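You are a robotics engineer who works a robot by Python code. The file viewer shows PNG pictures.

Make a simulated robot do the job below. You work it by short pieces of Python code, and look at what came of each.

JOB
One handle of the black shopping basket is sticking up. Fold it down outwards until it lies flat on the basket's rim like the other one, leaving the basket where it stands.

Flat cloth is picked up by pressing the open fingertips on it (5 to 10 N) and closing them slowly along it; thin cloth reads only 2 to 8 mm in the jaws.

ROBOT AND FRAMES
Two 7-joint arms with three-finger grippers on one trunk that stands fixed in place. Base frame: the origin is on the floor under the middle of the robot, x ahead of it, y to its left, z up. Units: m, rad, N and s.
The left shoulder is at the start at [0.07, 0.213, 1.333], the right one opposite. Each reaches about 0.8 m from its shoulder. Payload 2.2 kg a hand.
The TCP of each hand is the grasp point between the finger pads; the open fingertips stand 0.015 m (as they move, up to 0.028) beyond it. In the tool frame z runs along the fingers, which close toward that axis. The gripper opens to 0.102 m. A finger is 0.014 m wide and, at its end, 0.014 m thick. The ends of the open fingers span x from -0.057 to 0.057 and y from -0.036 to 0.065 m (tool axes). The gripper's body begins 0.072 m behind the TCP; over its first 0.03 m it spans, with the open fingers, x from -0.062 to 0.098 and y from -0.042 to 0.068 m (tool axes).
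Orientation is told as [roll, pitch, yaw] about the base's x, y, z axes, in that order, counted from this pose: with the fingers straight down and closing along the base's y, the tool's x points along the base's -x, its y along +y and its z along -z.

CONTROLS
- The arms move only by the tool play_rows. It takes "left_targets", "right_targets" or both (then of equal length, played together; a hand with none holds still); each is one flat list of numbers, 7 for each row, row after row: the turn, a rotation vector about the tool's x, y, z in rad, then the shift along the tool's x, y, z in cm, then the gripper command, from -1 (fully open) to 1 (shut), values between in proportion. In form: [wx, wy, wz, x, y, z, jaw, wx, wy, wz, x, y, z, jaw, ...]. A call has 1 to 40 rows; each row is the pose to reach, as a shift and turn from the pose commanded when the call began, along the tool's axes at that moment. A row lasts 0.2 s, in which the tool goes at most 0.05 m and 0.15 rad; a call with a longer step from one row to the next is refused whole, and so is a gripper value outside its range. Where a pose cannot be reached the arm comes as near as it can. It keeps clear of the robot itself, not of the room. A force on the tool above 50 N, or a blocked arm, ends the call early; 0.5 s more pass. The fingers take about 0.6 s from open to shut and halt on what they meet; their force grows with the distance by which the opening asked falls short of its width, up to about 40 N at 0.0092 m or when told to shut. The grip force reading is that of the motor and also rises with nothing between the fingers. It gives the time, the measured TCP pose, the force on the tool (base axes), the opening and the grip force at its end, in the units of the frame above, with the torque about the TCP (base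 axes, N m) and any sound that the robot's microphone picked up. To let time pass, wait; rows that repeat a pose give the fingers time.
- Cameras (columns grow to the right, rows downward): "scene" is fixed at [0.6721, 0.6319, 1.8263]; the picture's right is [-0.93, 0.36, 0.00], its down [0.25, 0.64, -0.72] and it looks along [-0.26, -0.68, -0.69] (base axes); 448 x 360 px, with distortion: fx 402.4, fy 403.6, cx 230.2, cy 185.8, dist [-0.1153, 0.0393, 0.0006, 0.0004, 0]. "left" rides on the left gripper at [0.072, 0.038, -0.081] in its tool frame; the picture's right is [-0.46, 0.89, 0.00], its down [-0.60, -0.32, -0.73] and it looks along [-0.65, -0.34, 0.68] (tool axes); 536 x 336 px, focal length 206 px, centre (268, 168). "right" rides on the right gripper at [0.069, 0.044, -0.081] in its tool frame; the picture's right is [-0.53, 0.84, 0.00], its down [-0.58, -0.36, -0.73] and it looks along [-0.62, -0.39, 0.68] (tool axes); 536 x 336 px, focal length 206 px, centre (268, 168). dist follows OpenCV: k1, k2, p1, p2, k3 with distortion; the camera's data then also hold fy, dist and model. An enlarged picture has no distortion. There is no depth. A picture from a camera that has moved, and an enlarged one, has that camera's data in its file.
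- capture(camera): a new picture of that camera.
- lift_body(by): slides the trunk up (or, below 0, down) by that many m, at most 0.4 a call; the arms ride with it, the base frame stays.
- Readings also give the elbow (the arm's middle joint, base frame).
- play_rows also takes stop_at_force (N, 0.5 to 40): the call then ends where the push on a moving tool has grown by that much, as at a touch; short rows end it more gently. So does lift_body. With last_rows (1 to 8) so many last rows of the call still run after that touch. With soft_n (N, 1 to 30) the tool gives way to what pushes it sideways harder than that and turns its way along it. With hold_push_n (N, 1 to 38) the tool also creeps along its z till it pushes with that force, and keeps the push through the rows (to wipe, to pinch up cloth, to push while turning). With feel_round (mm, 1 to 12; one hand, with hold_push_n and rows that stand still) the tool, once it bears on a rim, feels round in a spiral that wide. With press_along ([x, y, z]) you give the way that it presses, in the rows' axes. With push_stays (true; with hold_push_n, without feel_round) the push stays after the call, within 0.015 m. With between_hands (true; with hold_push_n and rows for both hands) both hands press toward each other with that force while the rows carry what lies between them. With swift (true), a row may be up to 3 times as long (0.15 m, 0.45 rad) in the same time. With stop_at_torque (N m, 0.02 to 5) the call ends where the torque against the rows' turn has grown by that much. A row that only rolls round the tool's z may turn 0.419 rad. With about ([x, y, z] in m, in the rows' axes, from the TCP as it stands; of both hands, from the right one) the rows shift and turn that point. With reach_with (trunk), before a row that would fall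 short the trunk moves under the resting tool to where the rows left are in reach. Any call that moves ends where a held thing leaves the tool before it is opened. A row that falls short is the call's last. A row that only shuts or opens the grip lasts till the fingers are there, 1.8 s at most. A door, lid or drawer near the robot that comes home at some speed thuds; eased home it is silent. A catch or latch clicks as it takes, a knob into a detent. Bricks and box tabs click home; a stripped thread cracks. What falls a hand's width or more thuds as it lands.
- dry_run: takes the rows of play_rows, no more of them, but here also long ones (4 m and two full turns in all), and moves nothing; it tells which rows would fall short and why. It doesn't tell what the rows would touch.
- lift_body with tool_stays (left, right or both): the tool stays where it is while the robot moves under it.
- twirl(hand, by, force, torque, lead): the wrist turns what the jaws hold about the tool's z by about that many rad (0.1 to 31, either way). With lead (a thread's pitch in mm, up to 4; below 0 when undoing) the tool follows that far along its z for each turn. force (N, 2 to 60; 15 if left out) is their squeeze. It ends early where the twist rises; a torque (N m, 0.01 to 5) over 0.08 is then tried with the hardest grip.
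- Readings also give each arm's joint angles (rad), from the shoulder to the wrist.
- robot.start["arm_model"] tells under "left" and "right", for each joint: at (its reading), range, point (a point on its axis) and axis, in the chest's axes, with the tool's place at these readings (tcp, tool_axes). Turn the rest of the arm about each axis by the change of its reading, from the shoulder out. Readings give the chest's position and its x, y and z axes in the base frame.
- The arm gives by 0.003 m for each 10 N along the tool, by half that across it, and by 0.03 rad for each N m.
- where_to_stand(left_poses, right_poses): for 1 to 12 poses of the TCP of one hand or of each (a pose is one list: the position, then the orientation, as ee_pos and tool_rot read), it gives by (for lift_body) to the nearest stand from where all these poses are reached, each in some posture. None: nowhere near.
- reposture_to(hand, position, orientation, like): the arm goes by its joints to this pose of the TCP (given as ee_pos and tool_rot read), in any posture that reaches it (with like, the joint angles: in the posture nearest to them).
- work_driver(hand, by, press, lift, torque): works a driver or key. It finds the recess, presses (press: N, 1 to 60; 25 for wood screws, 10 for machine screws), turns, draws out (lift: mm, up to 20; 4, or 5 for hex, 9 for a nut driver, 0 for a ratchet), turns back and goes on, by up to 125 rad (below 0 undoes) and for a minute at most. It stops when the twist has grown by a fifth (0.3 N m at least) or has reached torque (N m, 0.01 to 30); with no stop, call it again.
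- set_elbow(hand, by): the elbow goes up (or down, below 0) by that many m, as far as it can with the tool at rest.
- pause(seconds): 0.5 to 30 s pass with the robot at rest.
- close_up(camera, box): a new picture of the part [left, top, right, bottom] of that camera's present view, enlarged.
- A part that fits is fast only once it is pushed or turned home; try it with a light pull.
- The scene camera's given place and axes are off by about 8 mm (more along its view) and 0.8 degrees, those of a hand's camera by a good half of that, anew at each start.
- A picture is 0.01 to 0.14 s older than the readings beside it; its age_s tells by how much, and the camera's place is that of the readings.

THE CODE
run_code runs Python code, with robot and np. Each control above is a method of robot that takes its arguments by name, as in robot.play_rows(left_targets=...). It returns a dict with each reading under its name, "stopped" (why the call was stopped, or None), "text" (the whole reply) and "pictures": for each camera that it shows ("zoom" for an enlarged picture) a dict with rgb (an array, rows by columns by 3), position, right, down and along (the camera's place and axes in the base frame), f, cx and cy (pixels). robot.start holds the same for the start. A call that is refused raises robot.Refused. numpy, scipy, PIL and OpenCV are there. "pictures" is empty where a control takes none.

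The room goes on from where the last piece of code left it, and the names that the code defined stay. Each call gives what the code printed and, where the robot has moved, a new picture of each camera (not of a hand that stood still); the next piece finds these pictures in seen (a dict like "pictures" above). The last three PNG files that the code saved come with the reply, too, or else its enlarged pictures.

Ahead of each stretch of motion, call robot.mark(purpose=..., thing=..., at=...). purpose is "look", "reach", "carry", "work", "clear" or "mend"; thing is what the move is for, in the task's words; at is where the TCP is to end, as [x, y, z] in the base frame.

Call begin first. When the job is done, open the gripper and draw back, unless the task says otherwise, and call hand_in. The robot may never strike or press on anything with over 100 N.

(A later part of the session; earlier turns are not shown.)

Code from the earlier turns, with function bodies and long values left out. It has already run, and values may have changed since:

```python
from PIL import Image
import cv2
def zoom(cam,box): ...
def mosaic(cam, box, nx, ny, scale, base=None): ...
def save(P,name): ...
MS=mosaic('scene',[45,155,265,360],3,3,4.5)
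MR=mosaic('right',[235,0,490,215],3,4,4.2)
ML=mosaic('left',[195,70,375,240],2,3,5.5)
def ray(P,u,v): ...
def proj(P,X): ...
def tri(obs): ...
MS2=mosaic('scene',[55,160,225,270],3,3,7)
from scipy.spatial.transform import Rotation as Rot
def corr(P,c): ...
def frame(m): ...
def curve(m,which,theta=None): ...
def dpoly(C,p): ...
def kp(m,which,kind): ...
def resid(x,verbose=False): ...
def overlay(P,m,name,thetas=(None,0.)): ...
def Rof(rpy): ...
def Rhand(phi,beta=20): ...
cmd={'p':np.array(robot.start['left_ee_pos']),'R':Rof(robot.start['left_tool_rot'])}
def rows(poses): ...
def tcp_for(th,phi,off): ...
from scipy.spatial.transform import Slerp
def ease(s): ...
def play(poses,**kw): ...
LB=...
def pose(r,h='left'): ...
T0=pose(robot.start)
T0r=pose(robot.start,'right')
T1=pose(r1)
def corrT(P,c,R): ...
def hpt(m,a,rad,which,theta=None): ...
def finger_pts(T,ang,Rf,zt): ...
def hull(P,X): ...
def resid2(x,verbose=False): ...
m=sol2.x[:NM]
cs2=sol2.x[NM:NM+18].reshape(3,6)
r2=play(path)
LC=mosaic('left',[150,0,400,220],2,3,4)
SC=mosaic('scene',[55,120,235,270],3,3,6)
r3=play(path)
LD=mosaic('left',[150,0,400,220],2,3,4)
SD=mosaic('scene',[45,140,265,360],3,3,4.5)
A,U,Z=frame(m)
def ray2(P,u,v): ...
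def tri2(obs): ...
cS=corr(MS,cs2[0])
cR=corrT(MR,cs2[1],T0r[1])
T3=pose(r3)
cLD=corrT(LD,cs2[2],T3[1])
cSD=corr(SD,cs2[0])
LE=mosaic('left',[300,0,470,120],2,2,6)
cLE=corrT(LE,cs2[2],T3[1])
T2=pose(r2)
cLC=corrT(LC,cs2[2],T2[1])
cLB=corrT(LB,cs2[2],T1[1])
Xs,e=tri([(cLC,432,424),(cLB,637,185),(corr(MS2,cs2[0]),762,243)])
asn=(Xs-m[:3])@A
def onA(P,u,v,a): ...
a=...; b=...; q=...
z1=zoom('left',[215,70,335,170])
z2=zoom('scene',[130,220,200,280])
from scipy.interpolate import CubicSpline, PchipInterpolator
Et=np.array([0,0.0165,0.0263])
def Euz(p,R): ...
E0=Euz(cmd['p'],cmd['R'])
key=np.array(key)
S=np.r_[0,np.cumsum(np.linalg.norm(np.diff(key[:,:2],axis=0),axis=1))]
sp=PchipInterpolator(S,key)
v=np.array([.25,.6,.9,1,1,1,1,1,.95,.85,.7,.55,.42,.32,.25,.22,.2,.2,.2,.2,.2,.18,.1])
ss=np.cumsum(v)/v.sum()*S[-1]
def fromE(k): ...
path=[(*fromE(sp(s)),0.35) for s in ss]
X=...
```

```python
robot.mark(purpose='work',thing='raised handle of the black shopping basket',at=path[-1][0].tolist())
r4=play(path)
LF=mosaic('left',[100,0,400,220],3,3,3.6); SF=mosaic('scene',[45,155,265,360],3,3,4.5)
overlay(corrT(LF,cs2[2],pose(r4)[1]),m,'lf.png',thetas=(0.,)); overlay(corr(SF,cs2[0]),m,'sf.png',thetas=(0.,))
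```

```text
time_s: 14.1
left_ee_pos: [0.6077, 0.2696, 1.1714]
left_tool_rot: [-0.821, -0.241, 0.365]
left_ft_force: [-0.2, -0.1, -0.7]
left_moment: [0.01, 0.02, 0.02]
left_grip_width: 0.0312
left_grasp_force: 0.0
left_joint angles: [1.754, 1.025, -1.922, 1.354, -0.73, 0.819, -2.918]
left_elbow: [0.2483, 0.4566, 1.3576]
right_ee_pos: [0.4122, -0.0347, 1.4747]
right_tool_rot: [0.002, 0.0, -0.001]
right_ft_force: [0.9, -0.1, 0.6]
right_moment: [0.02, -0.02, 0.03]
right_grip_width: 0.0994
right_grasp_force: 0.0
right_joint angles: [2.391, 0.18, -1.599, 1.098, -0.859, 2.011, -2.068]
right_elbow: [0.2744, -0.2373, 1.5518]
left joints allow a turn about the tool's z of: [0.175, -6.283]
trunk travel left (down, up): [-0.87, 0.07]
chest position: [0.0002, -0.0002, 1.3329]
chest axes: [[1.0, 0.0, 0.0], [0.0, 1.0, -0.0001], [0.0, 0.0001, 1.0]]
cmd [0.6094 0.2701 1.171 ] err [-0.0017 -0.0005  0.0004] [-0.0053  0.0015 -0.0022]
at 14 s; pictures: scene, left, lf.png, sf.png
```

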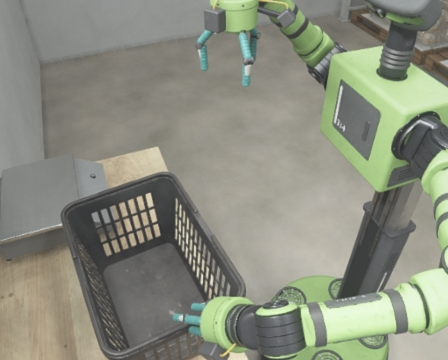

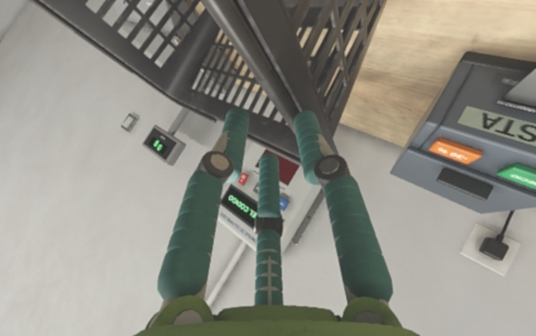

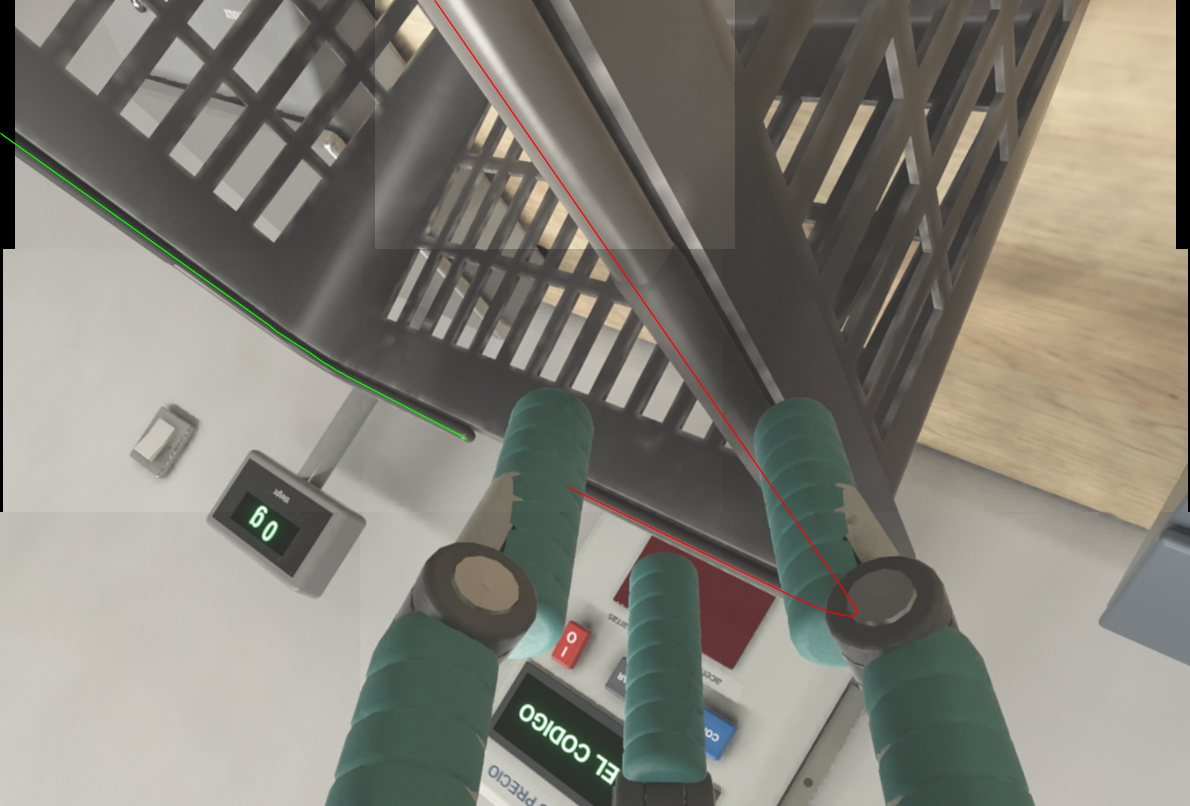

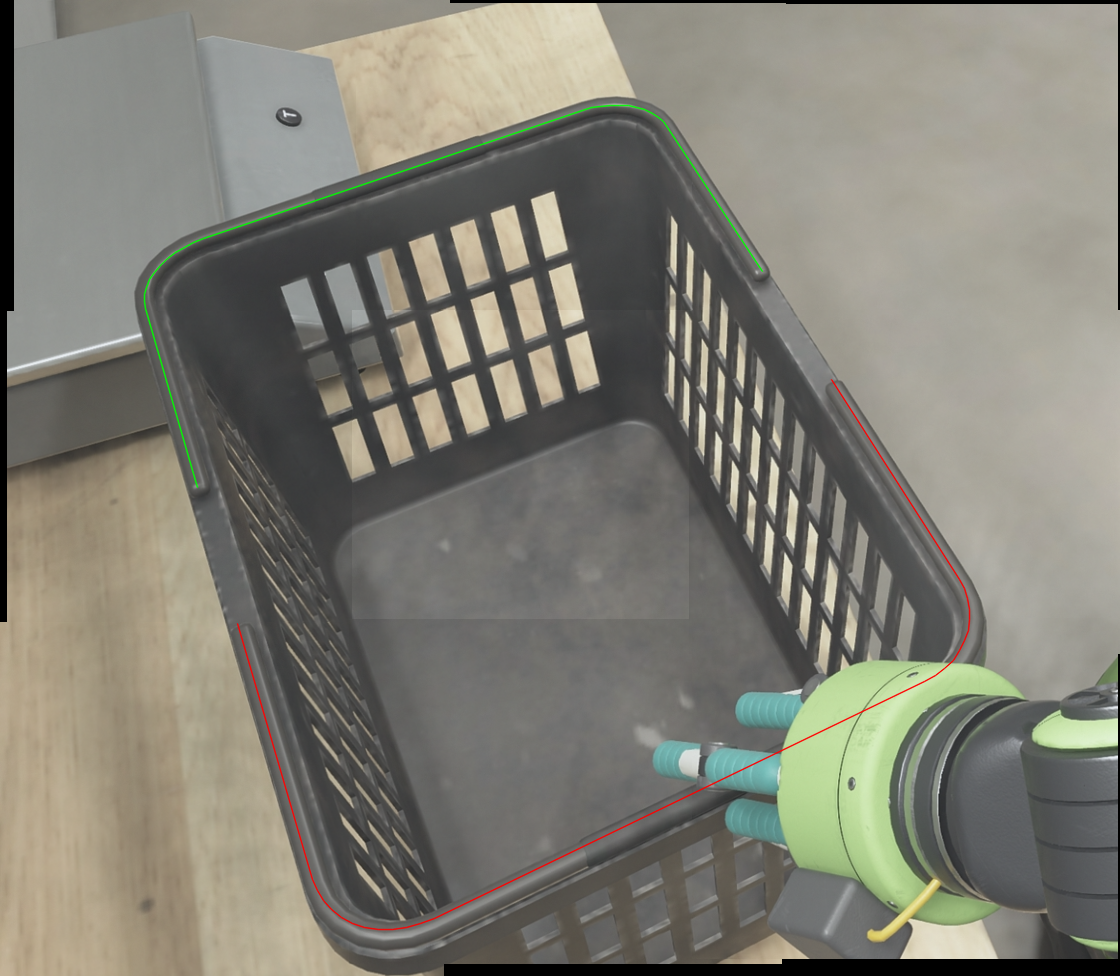

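```python
p0=cmd['p'].copy(); Rn=cmd['R'].copy()
pc=p0-Rn[:,2]*0.07; p5=p0+np.array([-0.10,0.06,0.16]); R5=Rhand(20,12)
sl=Slerp([0,1],Rot.from_matrix([Rn,R5]))
N=11; path=[]
for i in range(1,N+1):
    s=ease(i/N); path.append(((1-s)**2*p0+2*s*(1-s)*pc+s*s*p5,sl(s*s).as_matrix(),0.35-1.35*float(np.clip((s-0.1)/0.8,0,1))))
d=robot.dry_run(left_targets=rows(path))['text']; print(d)
assert 'every row' in d
robot.mark(purpose='clear',thing='handle of the black shopping basket',at=p5.tolist())
r5=play(path)
SG=mosaic('scene',[45,155,265,360],3,3,4.5); RG=mosaic('right',[235,0,490,215],3,4,4.2); save(SG,'sg.png'); save(RG,'rg.png')
for (x,y) in((450,380),(750,520),(380,820)):
    a=cv2.cvtColor(MS['rgb'],cv2.COLOR_RGB2GRAY)[y-50:y+50,x-50:x+50].astype(np.float32); b=cv2.cvtColor(SG['rgb'],cv2.COLOR_RGB2GRAY)[y-50:y+50,x-50:x+50].astype(np.float32)
    print(cv2.phaseCorrelate(a,b,cv2.createHanningWindow((100,100),cv2.CV_32F)))
```

```text
every row is in reach
time_s: 16.8
left_ee_pos: [0.5079, 0.3288, 1.3308]
left_tool_rot: [-0.358, -0.196, 0.19]
left_ft_force: [-0.6, 0.1, 0.0]
left_moment: [0.0, -0.01, 0.01]
left_grip_width: 0.0996
left_grasp_force: 0.1
left_joint angles: [2.304, 1.075, -1.958, 1.47, -1.063, 1.515, -2.588]
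left_elbow: [0.2019, 0.4645, 1.4372]
right_ee_pos: [0.4121, -0.035, 1.4747]
right_tool_rot: [0.002, 0.0, -0.001]
right_ft_force: [0.8, 0.3, -0.6]
right_moment: [0.01, -0.01, 0.0]
right_grip_width: 0.0994
right_grasp_force: 0.0
right_joint angles: [2.391, 0.18, -1.599, 1.101, -0.859, 2.009, -2.066]
right_elbow: [0.2785, -0.2394, 1.5521]
left joints allow a turn about the tool's z of: [0.349, -5.76]
trunk travel left (down, up): [-0.87, 0.07]
chest position: [0.0001, -0.0004, 1.3333]
chest axes: [[1.0, 0.0, 0.0], [0.0, 1.0, 0.0001], [0.0, -0.0001, 1.0]]
cmd [0.5094 0.3301 1.331 ] err [-0.0015 -0.0013 -0.0002] [-0.0018  0.0003  0.0029]
((0.024179236440346585, 0.0024159430849550745), 0.9598959701538086)
((-0.019970170849269664, 0.030095012369706353), 0.9681954930305481)
((0.056540179514662725, 0.045292027293903914), 0.9554604797363281)
at 17 s; pictures: scene, left, sg.png, rg.png
```

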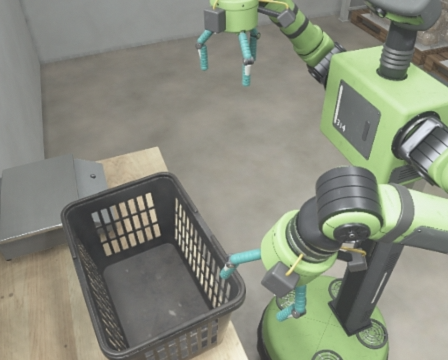

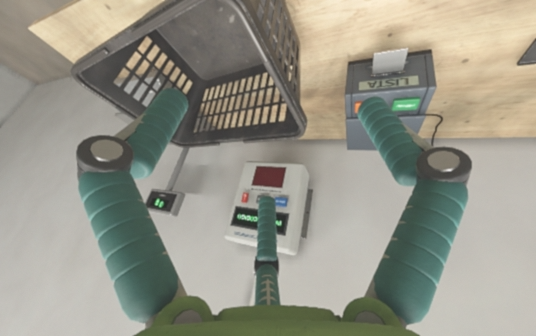

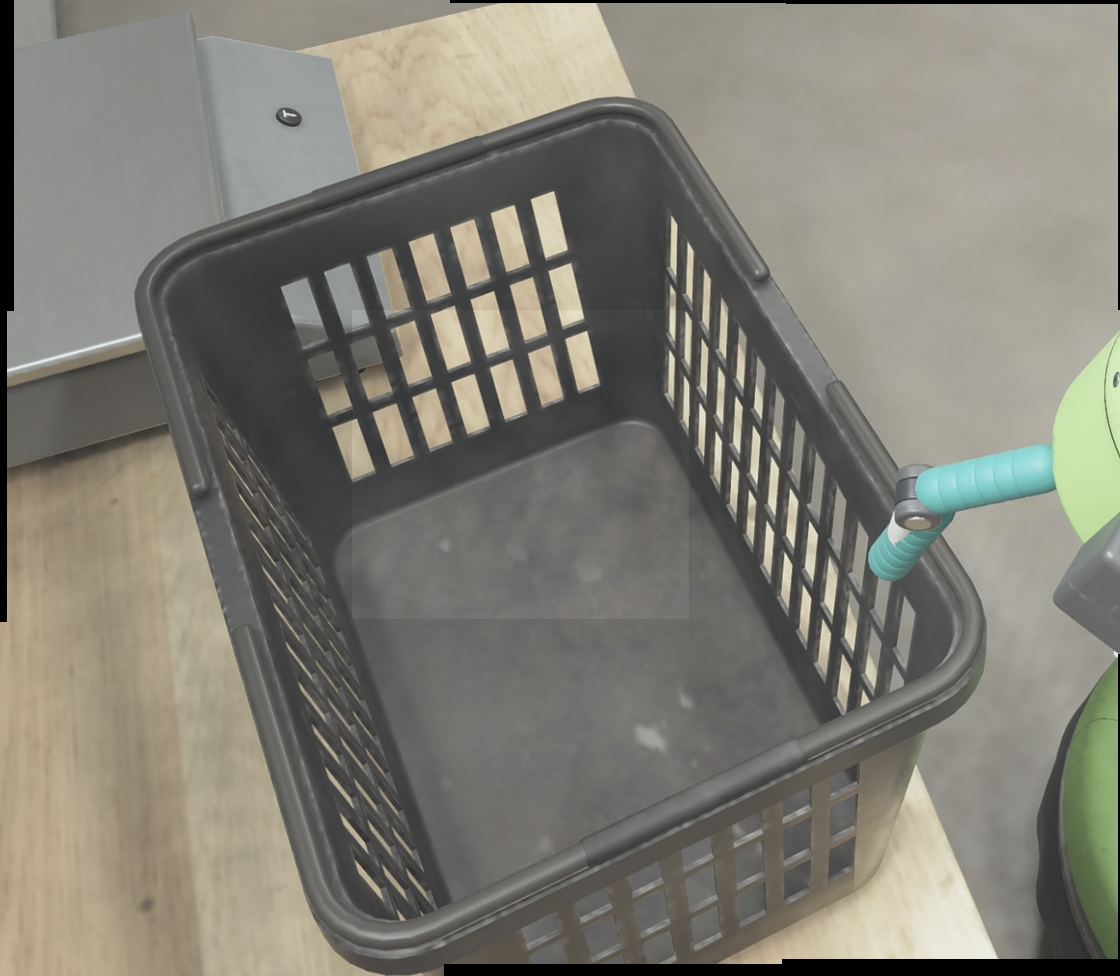

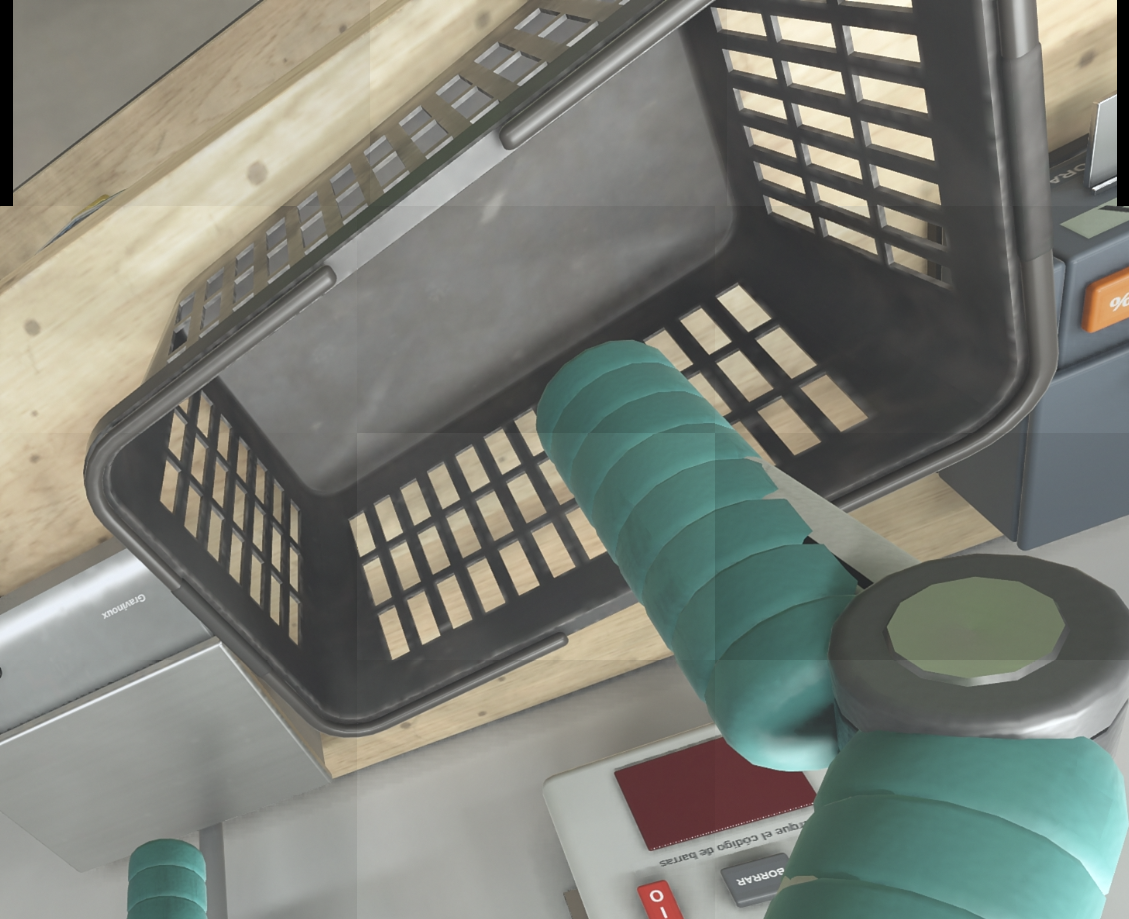

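Request:
hand_in()

```text
Handed in.
```

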